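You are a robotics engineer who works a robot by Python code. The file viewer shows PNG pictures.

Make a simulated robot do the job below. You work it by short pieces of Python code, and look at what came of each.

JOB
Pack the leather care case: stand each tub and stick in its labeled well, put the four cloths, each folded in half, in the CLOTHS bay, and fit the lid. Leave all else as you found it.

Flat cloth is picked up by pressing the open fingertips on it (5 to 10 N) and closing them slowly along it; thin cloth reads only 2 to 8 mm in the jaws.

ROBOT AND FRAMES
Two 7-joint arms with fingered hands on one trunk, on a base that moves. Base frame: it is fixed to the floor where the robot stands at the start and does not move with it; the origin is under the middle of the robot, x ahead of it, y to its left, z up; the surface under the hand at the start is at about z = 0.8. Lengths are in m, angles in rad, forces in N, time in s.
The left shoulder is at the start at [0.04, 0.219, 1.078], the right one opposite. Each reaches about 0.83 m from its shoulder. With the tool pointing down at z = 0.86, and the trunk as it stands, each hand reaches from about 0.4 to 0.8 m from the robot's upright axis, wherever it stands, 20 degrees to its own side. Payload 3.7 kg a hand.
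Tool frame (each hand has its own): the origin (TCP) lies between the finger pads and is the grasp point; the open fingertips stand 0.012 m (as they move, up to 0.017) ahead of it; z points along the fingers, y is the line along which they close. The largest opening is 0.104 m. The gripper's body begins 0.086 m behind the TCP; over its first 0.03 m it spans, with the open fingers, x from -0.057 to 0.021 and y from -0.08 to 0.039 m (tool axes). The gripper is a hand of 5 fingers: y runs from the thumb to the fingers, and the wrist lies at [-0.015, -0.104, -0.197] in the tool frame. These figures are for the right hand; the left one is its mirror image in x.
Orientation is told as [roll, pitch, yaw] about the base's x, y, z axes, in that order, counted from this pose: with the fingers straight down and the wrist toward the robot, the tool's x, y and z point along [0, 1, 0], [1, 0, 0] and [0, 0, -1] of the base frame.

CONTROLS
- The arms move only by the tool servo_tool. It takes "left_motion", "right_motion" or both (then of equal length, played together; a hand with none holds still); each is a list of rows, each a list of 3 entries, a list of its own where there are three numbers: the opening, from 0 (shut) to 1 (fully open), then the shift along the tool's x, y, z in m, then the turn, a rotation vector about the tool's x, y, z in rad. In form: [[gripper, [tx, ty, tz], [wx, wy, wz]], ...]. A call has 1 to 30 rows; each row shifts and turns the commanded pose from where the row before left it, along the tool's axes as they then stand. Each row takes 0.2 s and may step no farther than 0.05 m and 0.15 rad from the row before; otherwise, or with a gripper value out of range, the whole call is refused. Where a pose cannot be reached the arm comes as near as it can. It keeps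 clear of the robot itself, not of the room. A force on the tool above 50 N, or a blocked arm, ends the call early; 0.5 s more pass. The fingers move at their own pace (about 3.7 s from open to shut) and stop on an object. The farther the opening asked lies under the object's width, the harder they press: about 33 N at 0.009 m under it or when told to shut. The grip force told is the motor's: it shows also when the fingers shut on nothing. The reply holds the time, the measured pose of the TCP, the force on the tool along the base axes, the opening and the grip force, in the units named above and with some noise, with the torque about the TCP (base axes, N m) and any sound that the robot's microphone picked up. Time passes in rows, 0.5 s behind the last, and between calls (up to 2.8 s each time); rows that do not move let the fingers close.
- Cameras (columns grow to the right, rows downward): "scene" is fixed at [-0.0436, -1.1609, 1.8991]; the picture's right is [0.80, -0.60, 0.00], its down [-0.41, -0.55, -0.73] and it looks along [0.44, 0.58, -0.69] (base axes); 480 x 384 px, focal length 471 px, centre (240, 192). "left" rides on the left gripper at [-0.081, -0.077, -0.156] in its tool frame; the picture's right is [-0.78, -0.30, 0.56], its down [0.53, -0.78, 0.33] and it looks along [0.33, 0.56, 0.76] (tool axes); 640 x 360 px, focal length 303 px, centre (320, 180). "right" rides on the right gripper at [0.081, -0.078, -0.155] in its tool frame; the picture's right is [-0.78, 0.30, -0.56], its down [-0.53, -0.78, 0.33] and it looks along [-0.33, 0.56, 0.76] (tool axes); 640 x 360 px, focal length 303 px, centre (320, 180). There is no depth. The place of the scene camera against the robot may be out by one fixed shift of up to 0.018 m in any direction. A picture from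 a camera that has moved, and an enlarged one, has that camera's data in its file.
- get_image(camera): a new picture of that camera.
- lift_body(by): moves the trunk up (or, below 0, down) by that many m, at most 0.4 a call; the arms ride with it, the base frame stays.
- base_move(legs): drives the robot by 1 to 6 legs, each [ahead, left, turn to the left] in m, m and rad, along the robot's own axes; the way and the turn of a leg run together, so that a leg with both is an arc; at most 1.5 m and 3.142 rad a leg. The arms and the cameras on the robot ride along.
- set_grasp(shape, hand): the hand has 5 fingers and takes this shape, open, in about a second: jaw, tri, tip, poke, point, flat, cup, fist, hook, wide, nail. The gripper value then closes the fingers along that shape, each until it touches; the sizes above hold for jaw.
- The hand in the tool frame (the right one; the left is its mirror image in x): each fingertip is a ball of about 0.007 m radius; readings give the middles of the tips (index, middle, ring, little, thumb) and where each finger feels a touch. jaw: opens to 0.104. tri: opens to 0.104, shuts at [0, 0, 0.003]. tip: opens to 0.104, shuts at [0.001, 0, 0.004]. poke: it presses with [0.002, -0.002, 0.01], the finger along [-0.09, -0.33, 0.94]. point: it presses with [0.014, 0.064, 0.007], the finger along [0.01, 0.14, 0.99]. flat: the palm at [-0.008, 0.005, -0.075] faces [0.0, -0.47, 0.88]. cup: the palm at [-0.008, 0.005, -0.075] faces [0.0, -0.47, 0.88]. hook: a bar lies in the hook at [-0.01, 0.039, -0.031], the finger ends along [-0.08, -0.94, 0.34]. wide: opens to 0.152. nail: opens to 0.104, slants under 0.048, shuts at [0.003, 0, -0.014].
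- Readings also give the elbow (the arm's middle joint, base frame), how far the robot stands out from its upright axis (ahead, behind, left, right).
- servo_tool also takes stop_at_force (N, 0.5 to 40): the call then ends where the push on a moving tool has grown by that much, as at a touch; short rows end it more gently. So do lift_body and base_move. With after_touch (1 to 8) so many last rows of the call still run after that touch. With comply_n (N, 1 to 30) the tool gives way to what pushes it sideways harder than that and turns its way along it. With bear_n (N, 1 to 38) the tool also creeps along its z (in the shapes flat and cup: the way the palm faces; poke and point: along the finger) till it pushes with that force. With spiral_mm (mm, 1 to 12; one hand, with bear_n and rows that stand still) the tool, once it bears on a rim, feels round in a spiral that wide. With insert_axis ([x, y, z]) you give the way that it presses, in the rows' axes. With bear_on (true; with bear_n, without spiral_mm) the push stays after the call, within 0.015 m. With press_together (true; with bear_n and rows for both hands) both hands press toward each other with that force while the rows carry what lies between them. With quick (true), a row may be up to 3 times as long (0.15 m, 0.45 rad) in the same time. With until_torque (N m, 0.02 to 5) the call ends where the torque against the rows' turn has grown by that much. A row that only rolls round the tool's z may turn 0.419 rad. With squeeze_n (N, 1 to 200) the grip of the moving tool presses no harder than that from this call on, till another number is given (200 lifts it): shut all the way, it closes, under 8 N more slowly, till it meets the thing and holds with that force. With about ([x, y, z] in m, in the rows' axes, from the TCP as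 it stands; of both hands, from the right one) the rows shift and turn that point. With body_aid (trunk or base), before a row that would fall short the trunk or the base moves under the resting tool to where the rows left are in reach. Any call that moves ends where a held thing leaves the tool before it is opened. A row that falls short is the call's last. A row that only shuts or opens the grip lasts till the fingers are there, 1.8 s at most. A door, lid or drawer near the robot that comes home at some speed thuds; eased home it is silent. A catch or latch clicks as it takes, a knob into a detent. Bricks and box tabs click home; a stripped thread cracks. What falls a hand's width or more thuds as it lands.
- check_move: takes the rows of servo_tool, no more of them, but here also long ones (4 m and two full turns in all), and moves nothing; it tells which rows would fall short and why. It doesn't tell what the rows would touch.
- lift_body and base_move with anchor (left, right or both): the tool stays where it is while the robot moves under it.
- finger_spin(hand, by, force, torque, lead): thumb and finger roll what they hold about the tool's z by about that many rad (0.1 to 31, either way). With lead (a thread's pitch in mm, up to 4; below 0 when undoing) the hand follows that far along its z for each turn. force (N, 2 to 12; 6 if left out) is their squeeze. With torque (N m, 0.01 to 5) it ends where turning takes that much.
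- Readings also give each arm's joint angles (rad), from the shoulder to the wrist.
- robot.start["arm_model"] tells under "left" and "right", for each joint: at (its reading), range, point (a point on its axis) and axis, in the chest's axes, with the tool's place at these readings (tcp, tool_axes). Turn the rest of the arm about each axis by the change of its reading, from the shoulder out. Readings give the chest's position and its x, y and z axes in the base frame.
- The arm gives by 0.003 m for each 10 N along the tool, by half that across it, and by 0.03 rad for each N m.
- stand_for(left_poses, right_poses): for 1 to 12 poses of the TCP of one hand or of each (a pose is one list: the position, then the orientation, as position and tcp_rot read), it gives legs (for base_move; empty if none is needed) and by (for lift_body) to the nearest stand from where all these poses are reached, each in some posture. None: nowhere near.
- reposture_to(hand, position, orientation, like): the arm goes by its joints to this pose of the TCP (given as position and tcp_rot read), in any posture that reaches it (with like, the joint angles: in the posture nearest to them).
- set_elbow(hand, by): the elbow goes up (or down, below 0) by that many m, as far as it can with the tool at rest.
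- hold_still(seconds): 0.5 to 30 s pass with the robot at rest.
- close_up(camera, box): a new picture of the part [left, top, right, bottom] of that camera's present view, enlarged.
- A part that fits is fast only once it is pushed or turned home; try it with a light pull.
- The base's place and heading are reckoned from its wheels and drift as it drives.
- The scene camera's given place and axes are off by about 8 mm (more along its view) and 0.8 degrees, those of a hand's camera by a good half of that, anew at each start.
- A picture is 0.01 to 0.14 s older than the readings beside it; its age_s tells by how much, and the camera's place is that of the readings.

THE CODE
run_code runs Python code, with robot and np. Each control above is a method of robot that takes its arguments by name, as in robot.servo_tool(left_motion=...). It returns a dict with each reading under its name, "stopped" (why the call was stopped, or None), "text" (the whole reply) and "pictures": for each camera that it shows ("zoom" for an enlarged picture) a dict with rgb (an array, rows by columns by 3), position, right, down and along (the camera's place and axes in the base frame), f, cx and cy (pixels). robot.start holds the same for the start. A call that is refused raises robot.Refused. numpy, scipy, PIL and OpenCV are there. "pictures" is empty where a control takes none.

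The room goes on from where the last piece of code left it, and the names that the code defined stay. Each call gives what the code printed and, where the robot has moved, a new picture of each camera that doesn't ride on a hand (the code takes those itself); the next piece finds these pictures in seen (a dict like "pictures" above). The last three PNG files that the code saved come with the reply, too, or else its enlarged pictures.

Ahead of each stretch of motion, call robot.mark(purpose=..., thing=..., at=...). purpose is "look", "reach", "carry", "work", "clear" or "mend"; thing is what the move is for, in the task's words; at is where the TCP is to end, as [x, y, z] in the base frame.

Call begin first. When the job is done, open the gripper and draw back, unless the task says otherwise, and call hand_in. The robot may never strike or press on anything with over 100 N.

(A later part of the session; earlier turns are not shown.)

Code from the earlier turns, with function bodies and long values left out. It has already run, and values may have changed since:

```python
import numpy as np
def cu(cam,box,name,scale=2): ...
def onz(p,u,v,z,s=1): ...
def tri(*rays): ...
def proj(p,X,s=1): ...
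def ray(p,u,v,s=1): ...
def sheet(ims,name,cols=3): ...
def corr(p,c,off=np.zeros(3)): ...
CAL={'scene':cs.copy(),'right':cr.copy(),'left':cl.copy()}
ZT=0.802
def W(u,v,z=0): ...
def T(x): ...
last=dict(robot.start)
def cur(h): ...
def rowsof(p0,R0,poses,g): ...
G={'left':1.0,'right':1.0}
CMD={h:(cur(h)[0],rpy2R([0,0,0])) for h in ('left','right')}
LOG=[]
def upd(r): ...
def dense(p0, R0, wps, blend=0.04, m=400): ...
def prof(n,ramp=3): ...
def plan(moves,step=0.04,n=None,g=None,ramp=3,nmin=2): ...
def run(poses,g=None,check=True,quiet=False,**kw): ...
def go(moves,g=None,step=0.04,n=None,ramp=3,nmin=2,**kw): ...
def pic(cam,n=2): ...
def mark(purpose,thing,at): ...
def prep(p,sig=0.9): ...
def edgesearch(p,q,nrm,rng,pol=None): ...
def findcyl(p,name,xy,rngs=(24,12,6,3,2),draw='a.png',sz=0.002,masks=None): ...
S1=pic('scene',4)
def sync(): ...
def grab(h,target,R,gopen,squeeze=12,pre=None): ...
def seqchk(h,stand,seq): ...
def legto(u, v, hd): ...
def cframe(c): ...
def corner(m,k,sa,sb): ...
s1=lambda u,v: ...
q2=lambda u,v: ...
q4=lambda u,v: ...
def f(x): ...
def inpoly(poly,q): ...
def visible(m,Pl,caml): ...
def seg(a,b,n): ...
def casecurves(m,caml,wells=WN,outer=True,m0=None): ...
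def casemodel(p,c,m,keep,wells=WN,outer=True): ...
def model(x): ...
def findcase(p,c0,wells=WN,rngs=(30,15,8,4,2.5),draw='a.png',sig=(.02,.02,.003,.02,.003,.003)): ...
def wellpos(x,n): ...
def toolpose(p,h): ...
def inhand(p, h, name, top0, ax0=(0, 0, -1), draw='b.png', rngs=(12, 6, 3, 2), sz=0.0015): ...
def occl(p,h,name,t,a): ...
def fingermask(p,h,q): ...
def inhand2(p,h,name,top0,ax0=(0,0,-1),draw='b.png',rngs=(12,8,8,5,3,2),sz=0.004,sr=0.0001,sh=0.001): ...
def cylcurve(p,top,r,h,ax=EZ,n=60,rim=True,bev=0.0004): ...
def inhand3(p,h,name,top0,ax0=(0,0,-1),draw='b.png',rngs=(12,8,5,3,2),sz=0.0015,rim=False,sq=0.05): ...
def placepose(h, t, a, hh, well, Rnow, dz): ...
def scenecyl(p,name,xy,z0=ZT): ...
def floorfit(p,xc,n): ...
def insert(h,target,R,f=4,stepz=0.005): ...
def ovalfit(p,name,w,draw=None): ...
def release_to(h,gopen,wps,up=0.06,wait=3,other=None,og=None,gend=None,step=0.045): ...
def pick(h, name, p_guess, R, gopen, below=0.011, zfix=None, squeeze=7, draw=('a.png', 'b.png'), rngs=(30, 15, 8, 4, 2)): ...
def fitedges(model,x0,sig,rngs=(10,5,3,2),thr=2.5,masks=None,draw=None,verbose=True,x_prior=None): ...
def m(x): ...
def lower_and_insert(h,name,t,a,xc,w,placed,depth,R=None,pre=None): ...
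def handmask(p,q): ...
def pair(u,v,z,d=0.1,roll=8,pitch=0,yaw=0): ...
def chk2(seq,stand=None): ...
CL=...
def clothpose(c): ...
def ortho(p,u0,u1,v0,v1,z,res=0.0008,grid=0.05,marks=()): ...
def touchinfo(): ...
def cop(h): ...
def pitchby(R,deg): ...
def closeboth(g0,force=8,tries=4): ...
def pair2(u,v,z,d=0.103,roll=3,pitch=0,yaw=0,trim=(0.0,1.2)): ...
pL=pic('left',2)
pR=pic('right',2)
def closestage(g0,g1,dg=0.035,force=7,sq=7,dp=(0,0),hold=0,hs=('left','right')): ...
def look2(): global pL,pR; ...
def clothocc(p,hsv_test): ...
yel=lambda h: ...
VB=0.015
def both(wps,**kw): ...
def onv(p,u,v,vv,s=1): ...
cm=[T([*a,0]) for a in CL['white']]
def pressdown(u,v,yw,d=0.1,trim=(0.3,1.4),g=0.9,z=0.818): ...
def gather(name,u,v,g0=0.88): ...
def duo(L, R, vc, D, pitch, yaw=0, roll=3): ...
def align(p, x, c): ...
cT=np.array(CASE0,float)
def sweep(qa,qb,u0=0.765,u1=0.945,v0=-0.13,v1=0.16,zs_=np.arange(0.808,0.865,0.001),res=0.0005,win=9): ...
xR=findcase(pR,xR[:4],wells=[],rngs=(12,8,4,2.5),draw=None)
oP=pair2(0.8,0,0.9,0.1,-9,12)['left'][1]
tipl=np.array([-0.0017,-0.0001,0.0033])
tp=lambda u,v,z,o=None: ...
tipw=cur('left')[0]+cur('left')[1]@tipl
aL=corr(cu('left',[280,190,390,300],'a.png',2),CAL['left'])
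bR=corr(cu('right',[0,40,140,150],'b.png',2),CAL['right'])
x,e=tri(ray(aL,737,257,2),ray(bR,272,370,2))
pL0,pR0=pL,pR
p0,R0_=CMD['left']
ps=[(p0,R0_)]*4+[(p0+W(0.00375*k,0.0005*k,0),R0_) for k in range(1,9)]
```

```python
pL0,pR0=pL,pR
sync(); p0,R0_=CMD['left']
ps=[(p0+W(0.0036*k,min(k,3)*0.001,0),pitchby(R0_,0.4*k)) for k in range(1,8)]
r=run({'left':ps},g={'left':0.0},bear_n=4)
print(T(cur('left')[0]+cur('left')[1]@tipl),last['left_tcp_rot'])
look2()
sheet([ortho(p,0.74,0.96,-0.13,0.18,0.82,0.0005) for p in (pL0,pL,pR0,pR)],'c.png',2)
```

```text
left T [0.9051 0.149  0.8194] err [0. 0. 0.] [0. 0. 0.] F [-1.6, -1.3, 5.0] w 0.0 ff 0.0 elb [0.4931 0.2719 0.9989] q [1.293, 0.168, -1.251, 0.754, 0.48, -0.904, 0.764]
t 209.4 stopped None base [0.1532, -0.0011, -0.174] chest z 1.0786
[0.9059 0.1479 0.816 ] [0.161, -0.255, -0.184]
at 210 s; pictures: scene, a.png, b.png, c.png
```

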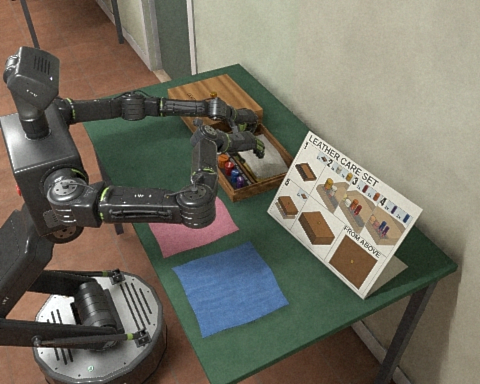

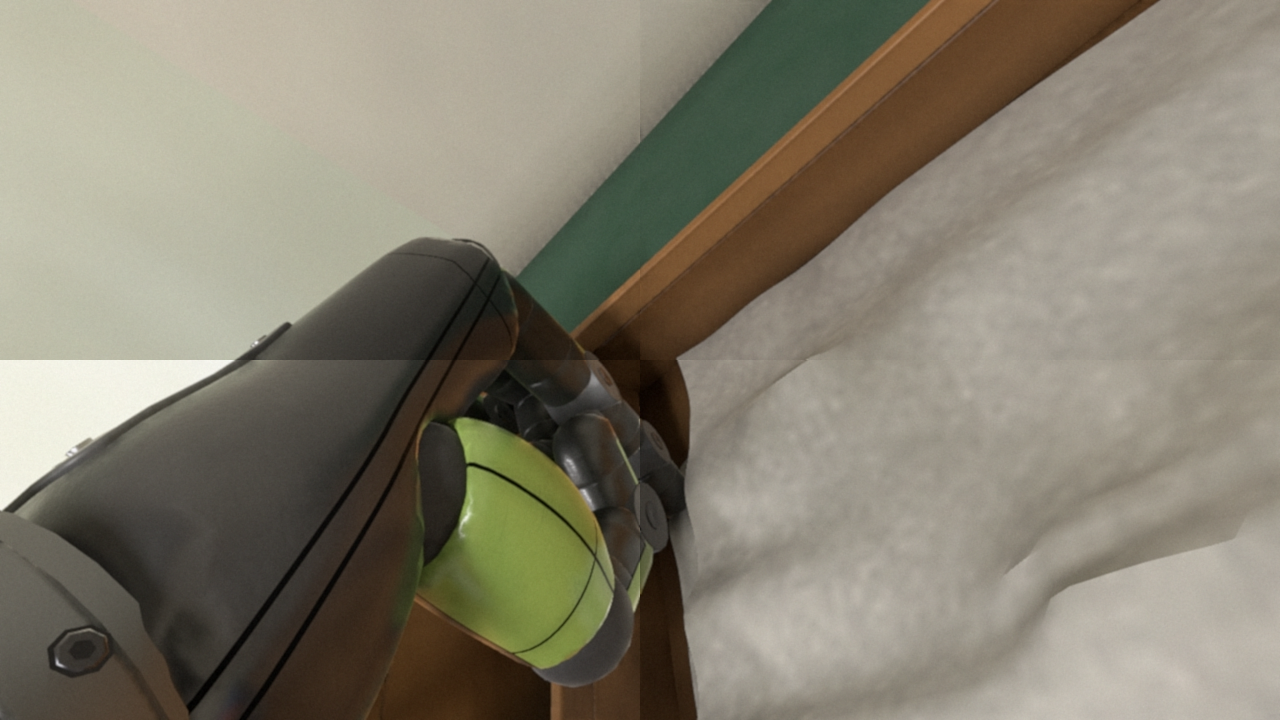

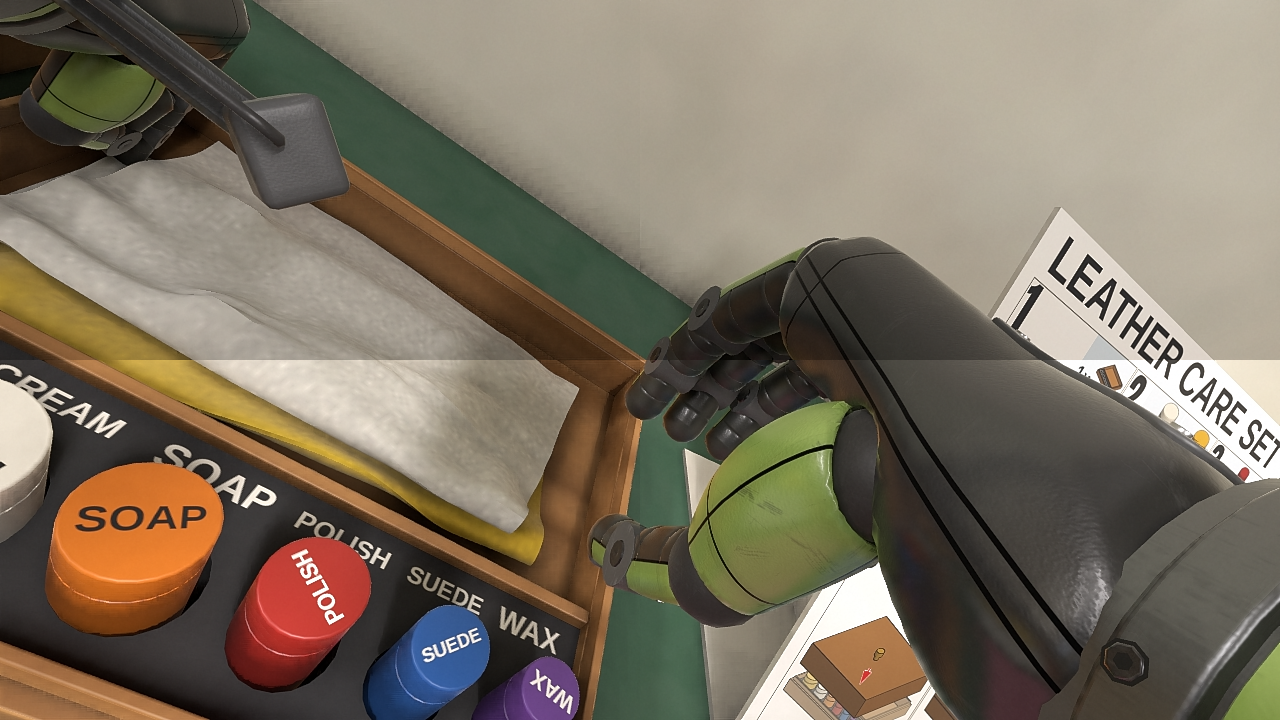

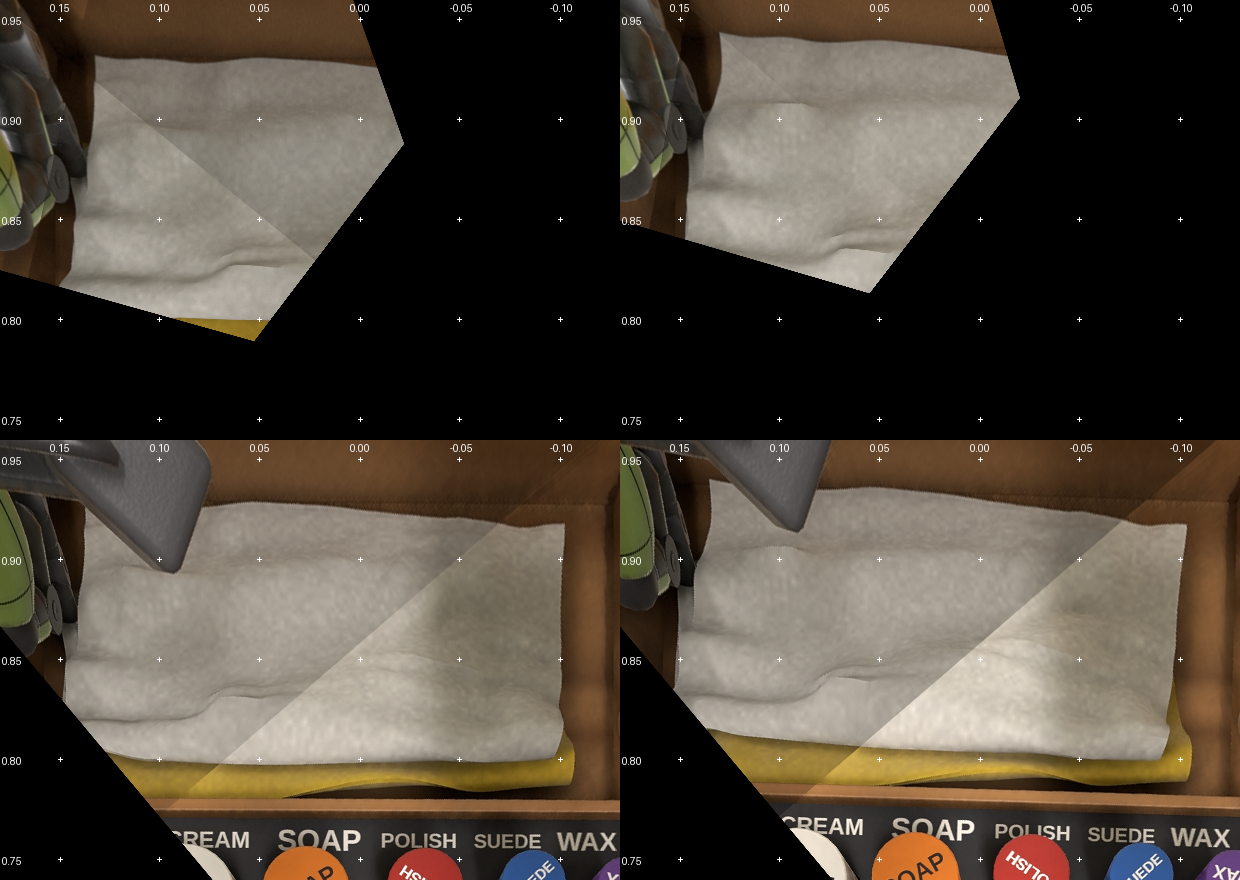

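```python
xR1=findcase(pR,xR[:4]+np.array([0.004,0,0,-0.03]),wells=[],rngs=(25,15,8,4,2.5),draw='b.png')
print('before',T(xR[:3]),np.degrees(xR[3])+9.8,'after',T(xR1[:3]),np.degrees(xR1[3])+9.8)
xL1=findcase(pL,np.r_[xR1[:3]+W(0,-0.002,-0.001),xR1[3]-0.009],wells=[],rngs=(20,12,8,4,2.5),draw=None)
print('L',T(xL1[:3]),np.degrees(xL1[3])+9.8)
print(LOG[-1]['text'][:600])
z=cu('scene',[185,105,305,201],'c.png',2)
a=cu('left',[290,130,420,300],'a.png',2)
```

```text
fit n 55 inl 49 med 0.19 x [ 0.8129 -0.1216  0.8019 -0.2009  0.0002  0.0002] sd [0.0003 0.0004 0.0004 0.0025 0.0027 0.0027]
  quality 0.59
before [0.8165 0.0172 0.8009] 0.07624118508235256 after [0.8218 0.0185 0.8019] -1.7119636834739858
fit n 12 inl 12 med 0.06 x [ 0.8133 -0.1246  0.8009 -0.209  -0.      0.    ] sd [0.0057 0.0028 0.0029 0.0095 0.0029 0.003 ]
  quality 1.0
L [0.8227 0.0156 0.8009] -2.172799011490909
clock: 209.4
left_position: [0.9173, -0.0072, 0.8194]
left_tcp_rot: [0.161, -0.255, -0.184]
left_force: [-1.6, -1.3, 5.0]
left_torque: [0.1, -0.01, 0.04]
left_width: 0.0
left_finger_force: 0.0
left_shape: poke
left_fingertips: [[-0.0042, -0.0071, -0.0014], [0.0083, -0.004, -0.0472], [0.0253, -0.0073, -0.0546], [0.0369, -0.0095, -0.062], [-0.0059, -0.0028, -0.041]]
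left_touch: [-, [0.0136, 0.0017, -0.0258], -, -, -]
left_joint angles: [1.293, 0.168, -1.251, 0.754, 0.48, -0.904, 0.764]
left_elbow: [0.5322, 0.184, 0.9989]
right_position: [0.7337, -0.2157, 0.9346]
right_tcp_rot: [0.051, -0.366, -0
at 210 s; pictures: b.png, c.png, a.png
```

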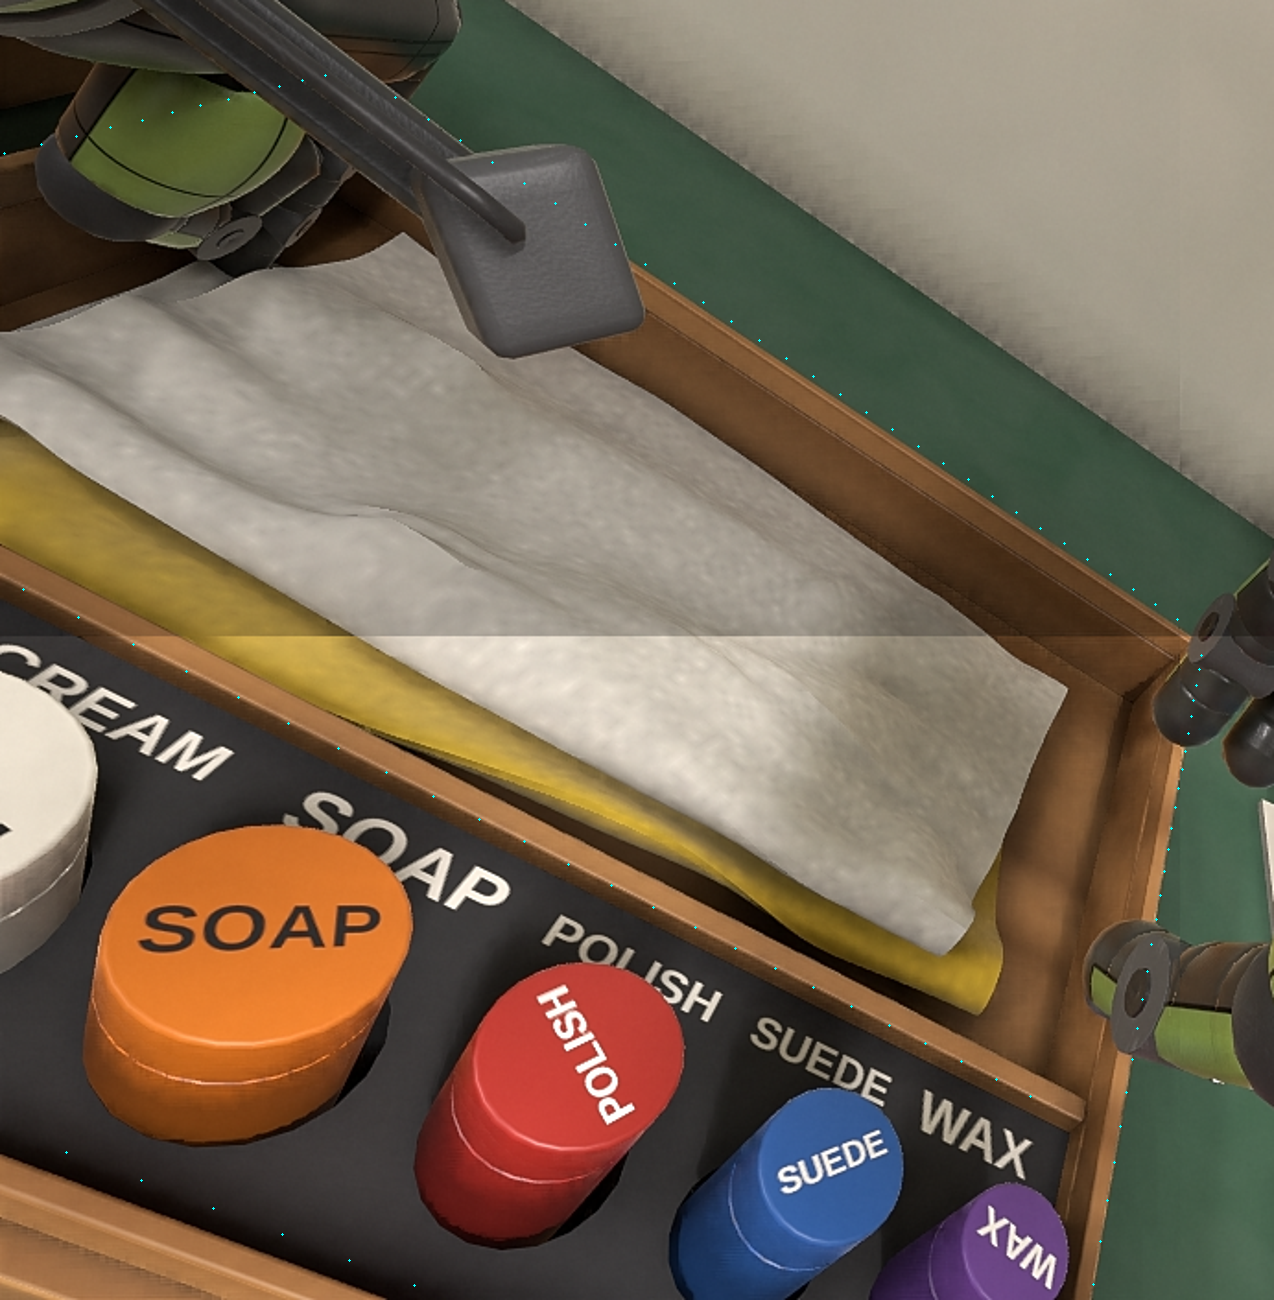

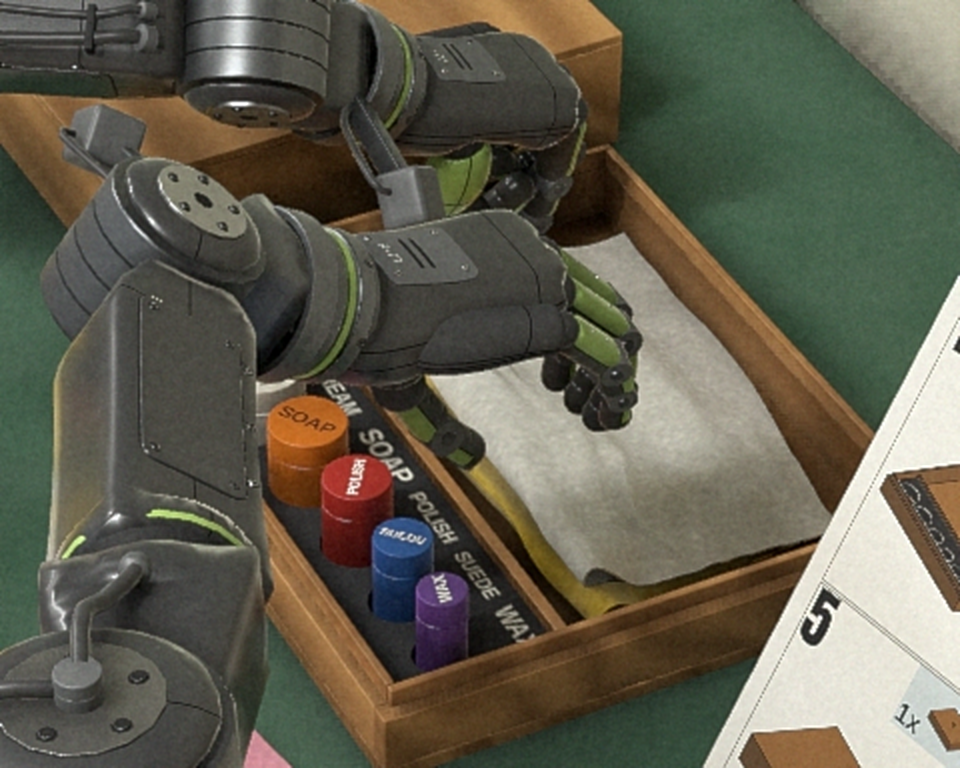

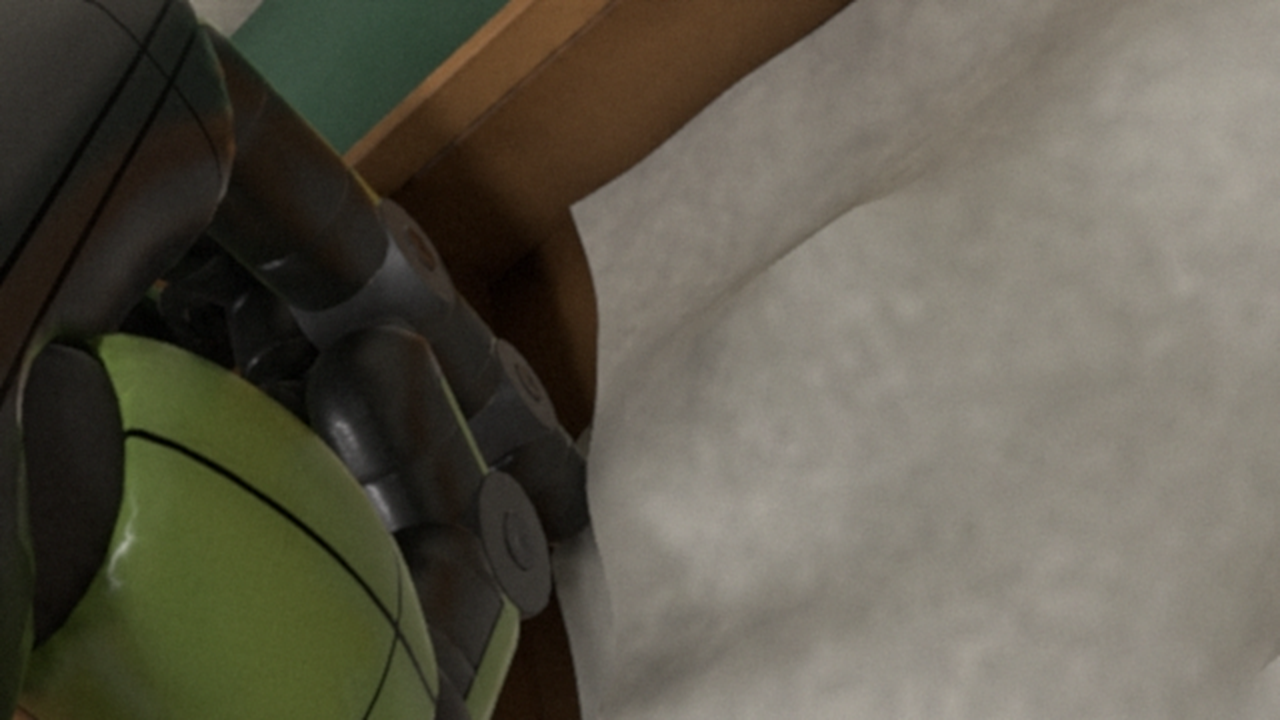

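```python
pL0,pR0=pL,pR
sync(); p0,R0_=CMD['left']
tl=np.array([-0.003,-0.004,0.001]); t0=p0+R0_@tl
ps=[]
for k in range(1,4):
    o=pair2(0.8,0,0.9,0.1,-9-7*k/3,14.7+1.0*k)['left'][1]; ps.append((t0+W(0,-0.0007*k,0.0005*k)-o@tl,o))
p1=ps[-1][0]
ps+=[(p1+W(0.0035*k,-0.0001*k,0),o) for k in range(1,8)]
r=run({'left':ps},g={'left':0.0},bear_n=2.5)
print(T(cur('left')[0]+cur('left')[1]@np.array(last['left_fingertips'][0])),last['left_fingertips'][0],LOG[-1].get('left_touch'))
look2()
xR2=findcase(pR,xR1[:4],wells=[],rngs=(15,8,4,2.5),draw=None); print(T(xR2[:3]),np.degrees(xR2[3])+9.8)
sheet([ortho(p,0.74,0.96,-0.13,0.18,0.82,0.0005) for p in (pL0,pL,pR0,pR)],'c.png',2)
```

```text
left T [0.93   0.1471 0.8198] err [0. 0. 0.] [0. 0. 0.] F [-2.1, -0.5, 3.2] w 0.0 ff 0.1 elb [0.4963 0.2115 1.0101] q [1.333, -0.023, -1.288, 0.419, 0.367, -0.799, 0.777]
t 212.5 stopped None base [0.1532, -0.0011, -0.174] chest z 1.0786
[0.9235 0.1434 0.8165] [-0.0039, -0.0072, 0.0] [[-0.0056, -0.0063, 0.0076], None, None, None, None]
fit n 68 inl 58 med 0.25 x [ 0.8133 -0.1224  0.8016 -0.224   0.0011 -0.0008] sd [0.0003 0.0004 0.0004 0.0034 0.0024 0.0023]
  quality 0.81
[0.8223 0.0178 0.8016] -3.036472677468881
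at 213 s; pictures: scene, a.png, b.png, c.png
```

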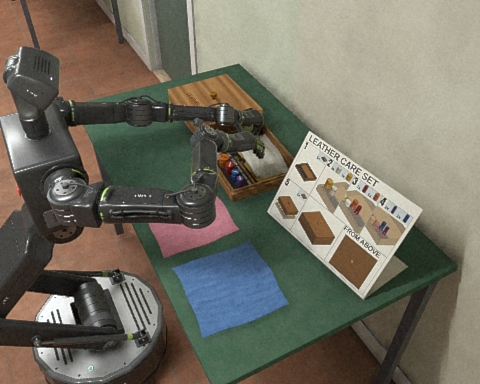

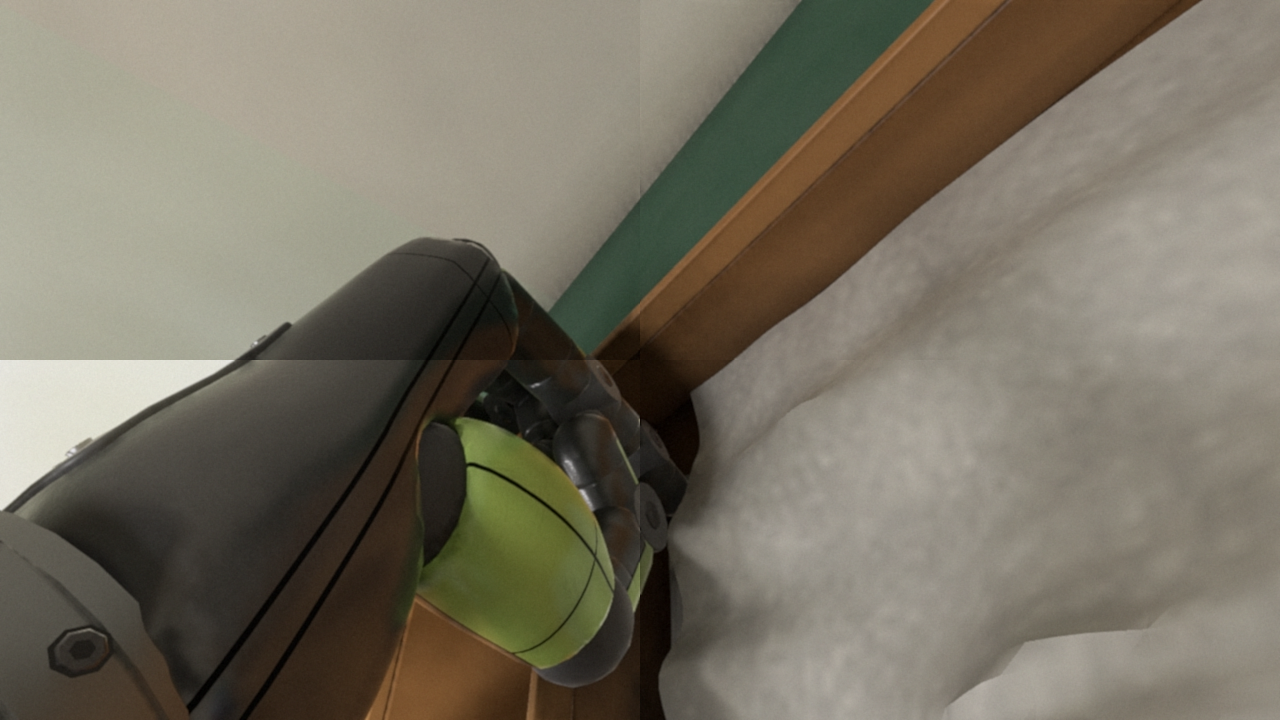

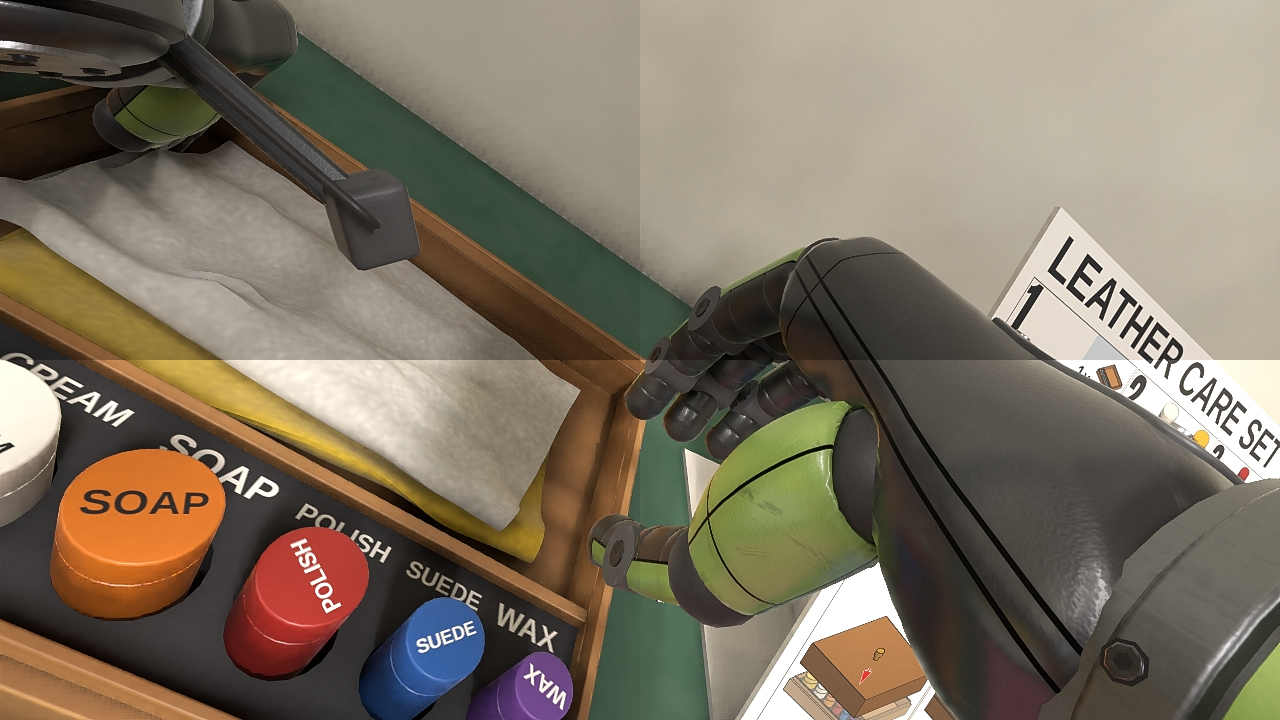

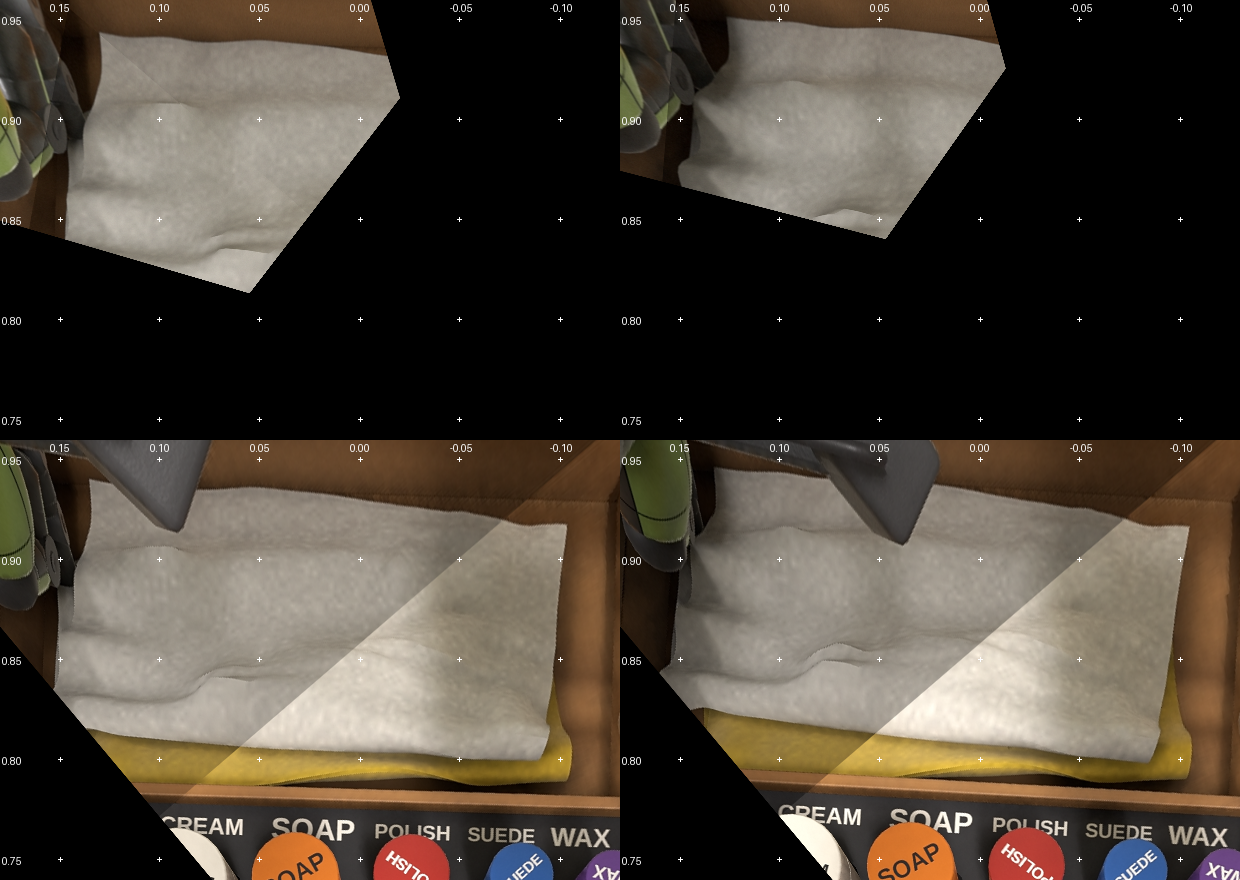

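```python
sync(); p0,R0_=CMD['left']
mark('clear','white cloth',W(0.76,0.112,0.935))
w2=pair2(.76,VB-0.003,.935,0.099,3,20)
r=go({'left':[(p0+W(-0.002,0.001,0.065),R0_,0.025),w2['left']]},g={'left':0.0},step=0.025)
look2()
sheet([ortho(p,0.74,0.98,-0.13,0.18,0.82,0.0005) for p in (pL,pR)],'c.png',2)
```

```text
left T [0.7602 0.1128 0.9336] err [ 0.5  1.8 -1.4] [ 0.    -0.002  0.009] F [-0.5, -0.1, 0.0] w 0.0 ff 0.0 elb [0.4585 0.3825 0.995 ] q [1.236, 0.527, -1.114, 1.773, 0.461, -1.382, 1.096]
t 215.7 stopped None base [0.1532, -0.0011, -0.174] chest z 1.0784
at 216 s; pictures: scene, a.png, b.png, c.png
```

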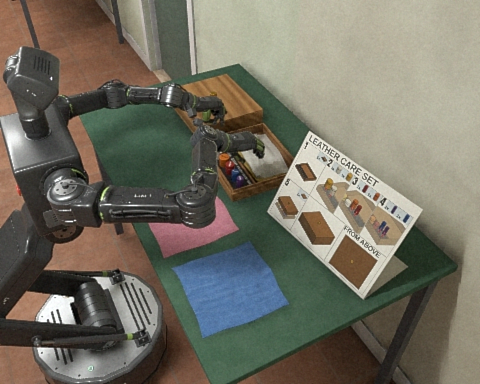

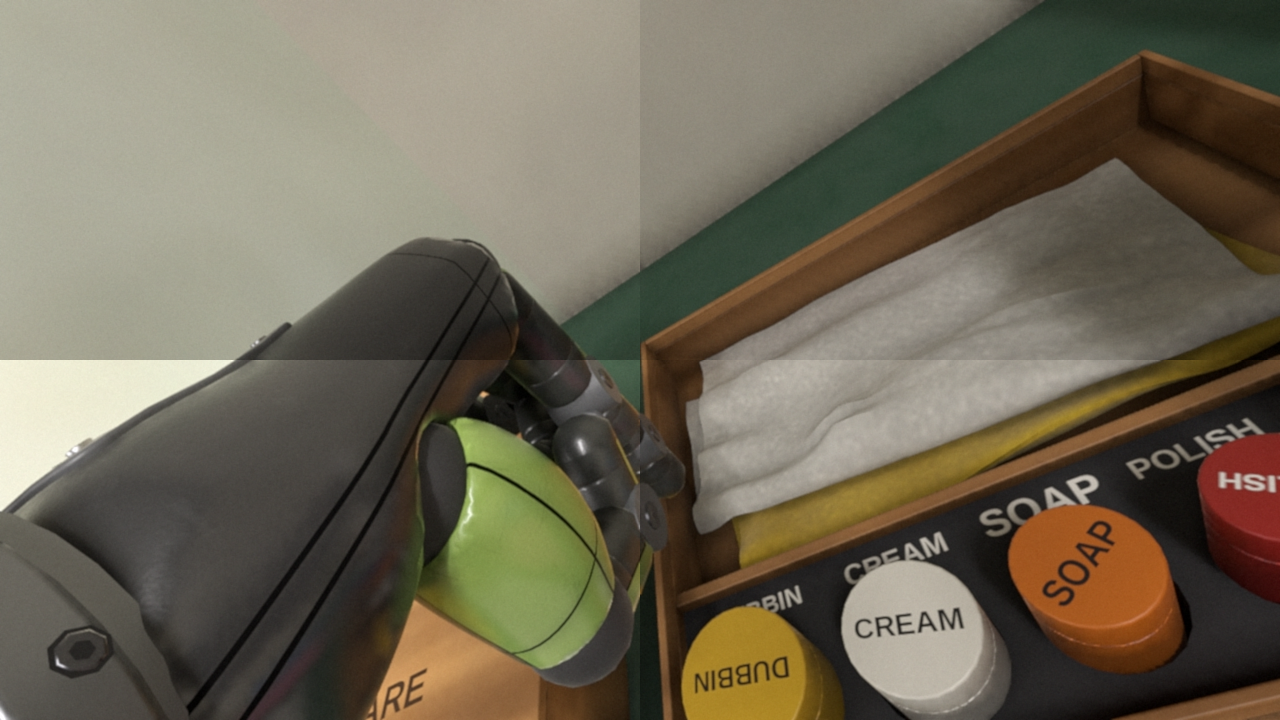

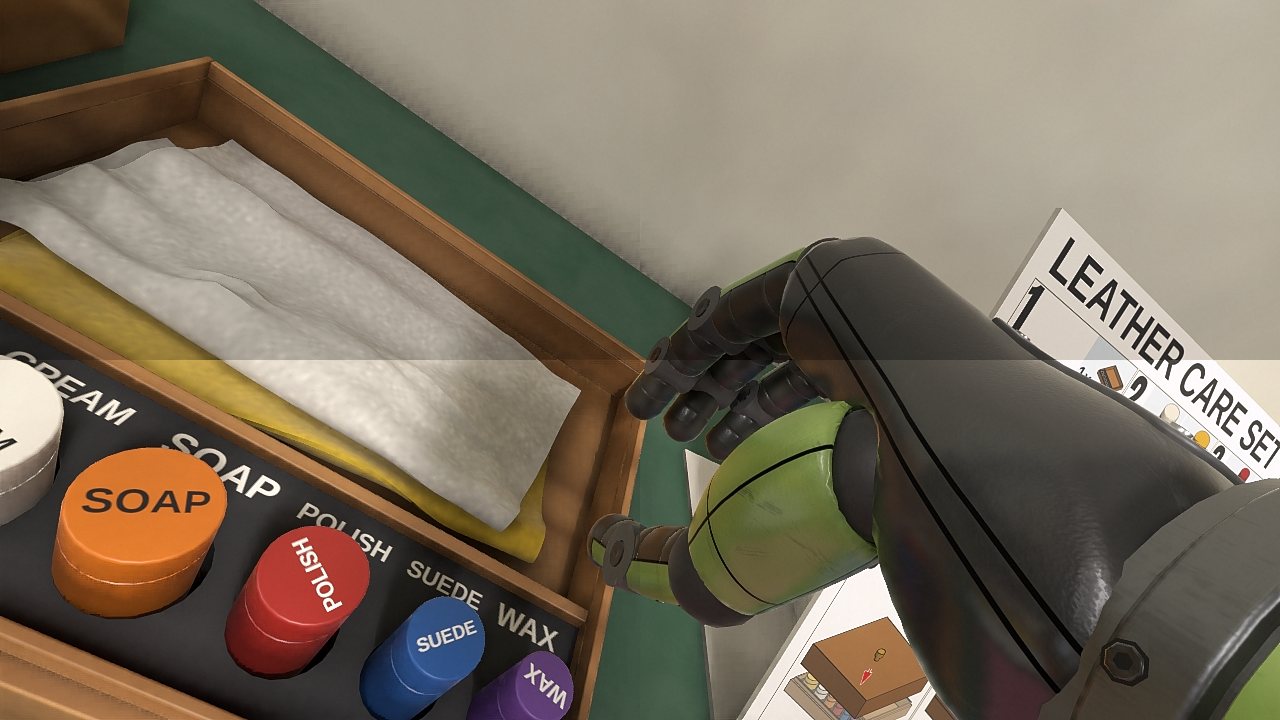

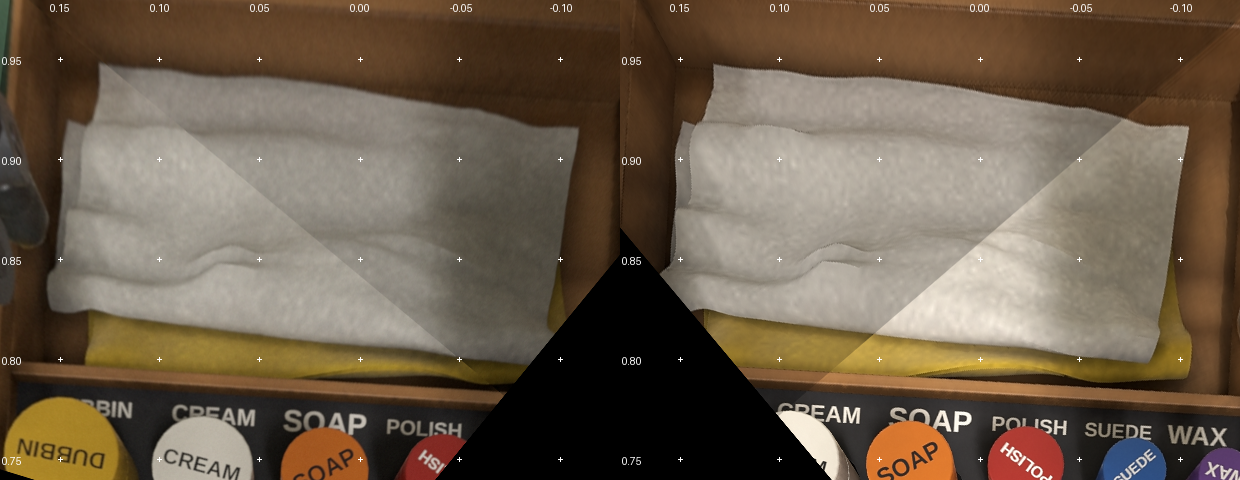

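```python
xL=findcase(pL,np.r_[xR2[:3]+W(0,-0.002,-0.002),xR2[3]-0.009],wells=[],rngs=(20,12,8,4,2.5),draw=None); xR=findcase(pR,xR2[:4],wells=[],rngs=(12,8,4,2.5),draw=None)
print('L',T(xL[:3]),np.degrees(xL[3])+9.8,'R',T(xR[:3]),np.degrees(xR[3])+9.8)
qL=align(pL,xL,cT); qR=align(pR,xR,cT)
for nm,a_,b_ in [('top L corner',(700,362),(233,139)),('bottom L corner',(686,403),(166,138)),('top R corner',(1115,158),(580,390))]:
    x,e=tri(ray(qL,*a_),ray(qR,*b_)); print(nm,T(x).round(4),np.round(e,4))
H,C=sweep(qL,qR)
us=np.arange(0.78,0.94,0.01)
print('v     '+' '.join('%5.2f'%u for u in us))
for v in np.arange(0.13,-0.11,-0.02):
    j=int((0.16-v)/0.0005)
    print('%5.2f '%v+' '.join(('%5d'%round(H[int((0.945-u)/0.0005),j]*1000) if C[int((0.945-u)/0.0005),j]>0.55 else '    .') for u in us))
aL=corr(cu('left',[325,165,405,285],'a.png',2),CAL['left']); bR=corr(cu('right',[0,50,140,140],'b.png',2),CAL['right'])
sheet([ortho(q,0.755,0.955,-0.14,0.175,0.827,0.0005) for q in (qL,qR)],'c.png',2)
```

```text
fit n 78 inl 75 med 0.13 x [ 0.8176 -0.1257  0.7989 -0.233   0.0011  0.0005] sd [0.0003 0.0003 0.0004 0.0025 0.0025 0.0019]
  quality 0.87
fit n 72 inl 47 med 0.31 x [ 0.817  -0.1229  0.8015 -0.2253 -0.0003  0.0017] sd [0.0002 0.0003 0.0004 0.003  0.0026 0.0027]
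  quality 0.57
L [0.8271 0.0153 0.7989] -3.551997846019832 R [0.826  0.018  0.8015] -3.1100877120038604
top L corner [0.9399 0.1422 0.8156] [0.0001 0.0001]
bottom L corner [0.9122 0.1583 0.8129] [0.0002 0.0002]
top R corner [ 0.9014 -0.0964  0.832 ] [0.001 0.001]
v      0.78  0.79  0.80  0.81  0.82  0.83  0.84  0.85  0.86  0.87  0.88  0.89  0.90  0.91  0.92  0.93
 0.13     .     .   821   827   825   820   820   824   820   822   826   827   822   816   816   817
 0.11   864   846   832   827   825   821   822   821   820   820   827   828   824   817   815   816
 0.09   829   839   830   831   829   827   824   821   819   821   826   827   840   818   815   814
 0.07   843   834   828   814   834   831   826   821   819   820     .   826   821   814   817   816
 0.05   828   822   824   837   837   831   826   822   821   861   825   825   839   816   808   815
 0.03   831   825   818   809   837   833     .     .     .   823   854   824   823   816   823   814
 0.01   832   823   818   808     .     .     .   825   816   823     .     .   821   814   821   814
-0.01   824   819   809   809   840   836     .     .     .     .     .     .     .     .     .     .
-0.03   822   819   808   808   838     .     .     .     .     .     .     .     .     .     .   849
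-0.05   819   816   808   808     .     .     .     .     .     .     .     .     .     .     .     .
-0.07   822   812   808   808     .     .     .     .     .     .     .     .     .     .     .     .
-0.09     .     .     .     .   830   832   832   834   833   833   832   831     .     .     .     .
at 216 s; pictures: a.png, b.png, c.png
```

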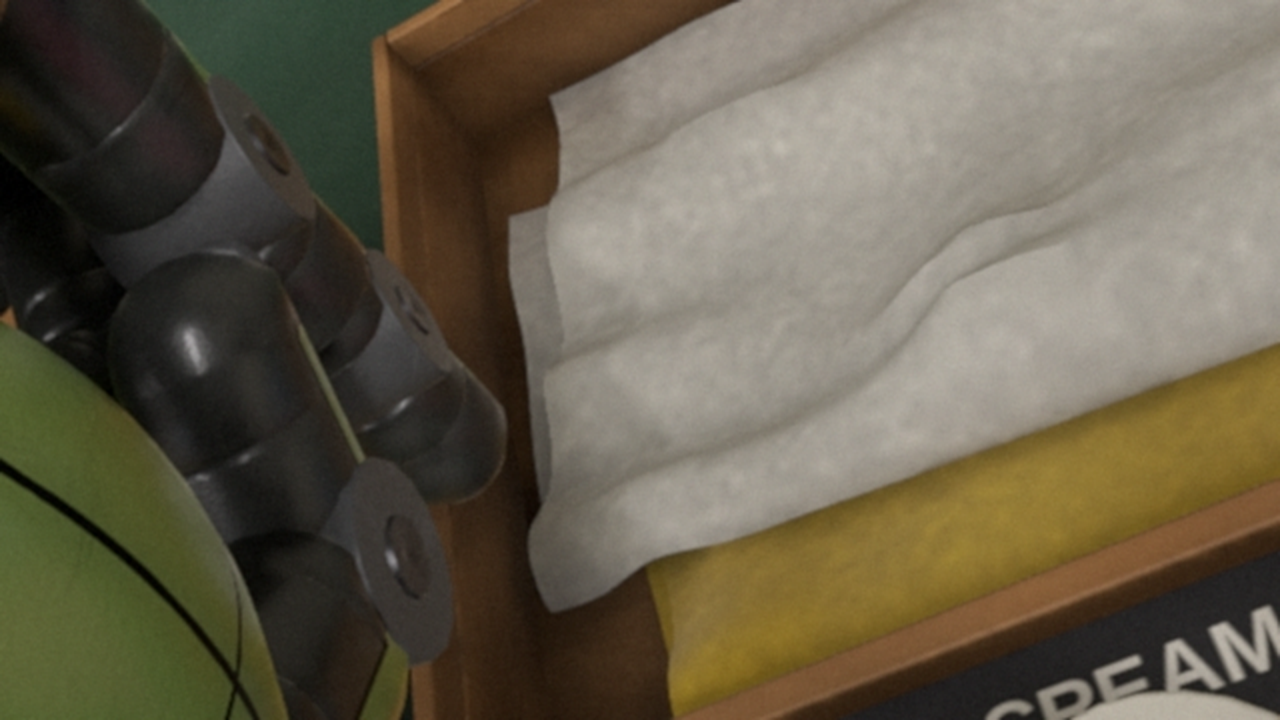

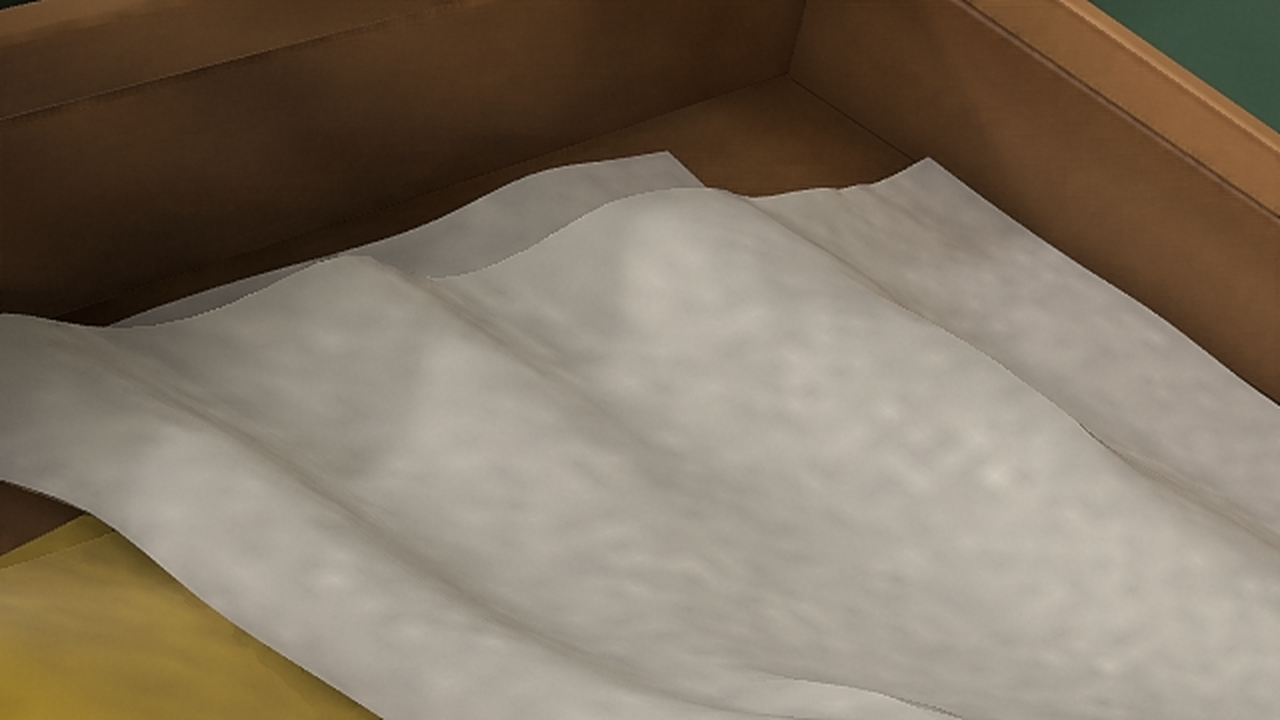

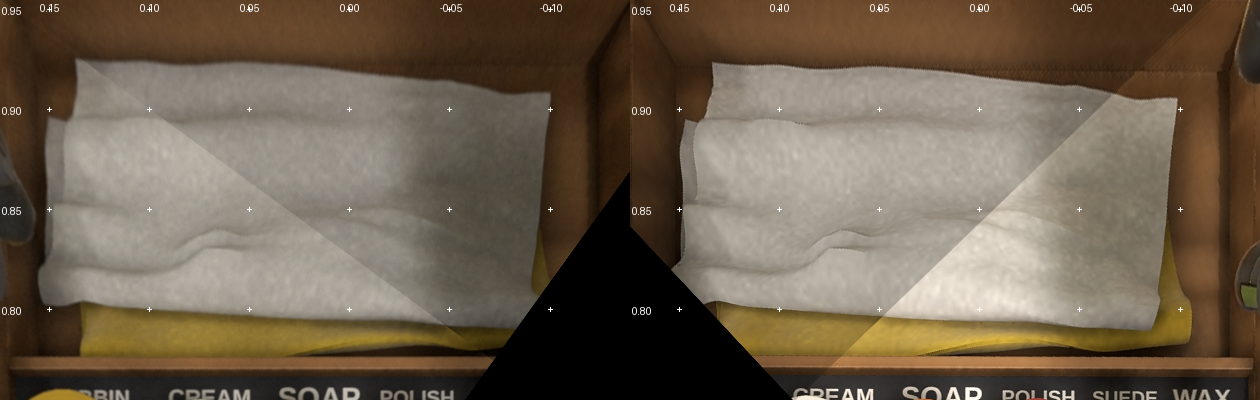

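```python
C0=np.array([0.8166,0.0165]); C1=np.array([0.8265,0.0165]); CY=-3.2
u,v,yw=0.510,-0.132,0.3
mark('reach','pink cloth',W(u,v,0.812))
r=upd(robot.set_grasp(shape='jaw',hand='left')); G['left']=1.0
seq=[pair2(.66,-0.055,.93,0.102,3,8), pair2(u,v,.885,0.102,yaw=yw)]
print(chk2(seq+[pair2(u,v,.81,0.1,yaw=yw,trim=(0.3,1.4)),pair2(u+0.025,v,.89,0.1),pair2(0.56,v,0.985,0.1)]))
r=both(seq,g={'left':0.9,'right':0.9},step=0.035)
look2()
cm=[T([*a,0]) for a in CL['pink']]; print(np.round(cm,4))
sheet([ortho(p,0.35,0.68,v-.17,v+.17,ZT+0.002,0.0006,marks=cm) for p in (pL,pR,S1)],'c.png')
```

```text
right hand would fall short: row 2 (row 2: joint 4 at its end (1 is at the shoulder); short by 0.008 m and 0.0 rad; another posture of the arm reaches the last pose; with
CHECK: right hand would fall short: row 12 (row 12: joint 4 at its end (1 is at the shoulder); short by 0.008 m and 0.0 rad; the last pose is in reach with the trunk moved by -0.05 m; with body_aid the robot looks for a place from which the rows are in reach)
left fingertips at the last pose, as now bent (base frame): [[0.552, -0.131, 0.883], [0.556, -0.114, 0.881], [0.558, -0.098, 0.884], [0.557, -0.081, 0.901], [0.438, -0.105, 0.885]]
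right fingertips at the last pose, as now bent (base frame): [[0.487, -0.314, 0.881], [0.485, -0.331, 0.881], [0.482, -0.347, 0.884], [0.482, -0.363, 0.895], [0.438, -0.312, 0.881]]
Traceback (most recent call last):
  File "code113", line 7, in <module>
    r=both(seq,g={'left':0.9,'right':0.9},step=0.035)
  File "code70", line 3, in both
    sync(); return go({h:[(w[h][0],w[h][1],0.05) for w in wps] for h in ('left','right')},**kw)
                   ~~^^^^^^^^^^^^^^^^^^^^^^^^^^^^^^^^^^^^^^^^^^^^^^^^^^^^^^^^^^^^^^^^^^^^^^^^^^
  File "code14", line 54, in go
    def go(moves,g=None,step=0.04,n=None,ramp=3,nmin=2,**kw): return run(plan(moves,step,n,ramp=ramp,nmin=nmin),g,**kw)
                                                                     ~~~^^^^^^^^^^^^^^^^^^^^^^^^^^^^^^^^^^^^^^^^^^^^^^^
  File "code14", line 46, in run
    if not c['text'].startswith('every row'): print('CHECK:',c['text'][:700]); raise RuntimeError('not reachable')
                                                                               ^^^^^^^^^^^^^^^^^^^^^^^^^^^^^^^^^^^
RuntimeError: not reachable
at 217 s; pictures: scene
```

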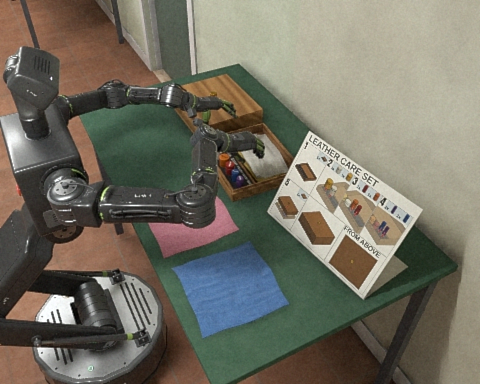

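```python
for hv in [(0.525,0.875),(0.53,0.88),(0.52,0.86)]:
    seq=[pair2(.66,-0.055,.93,0.102,3,8), pair2(hv[0],v,hv[1],0.102,yaw=yw)]
    print(hv,chk2(seq+[pair2(u,v,.81,0.1,yaw=yw,trim=(0.3,1.4)),pair2(u+0.025,v,.89,0.1),pair2(0.56,v,0.985,0.1)]))
print(chk2(seq+[pair2(u-0.005,v,.806,0.1,yaw=yw,trim=(0.3,1.4))]))
```

```text
(0.525, 0.875) ok
(0.53, 0.88) ok
(0.52, 0.86) ok
ok
at 219 s; pictures: scene
```

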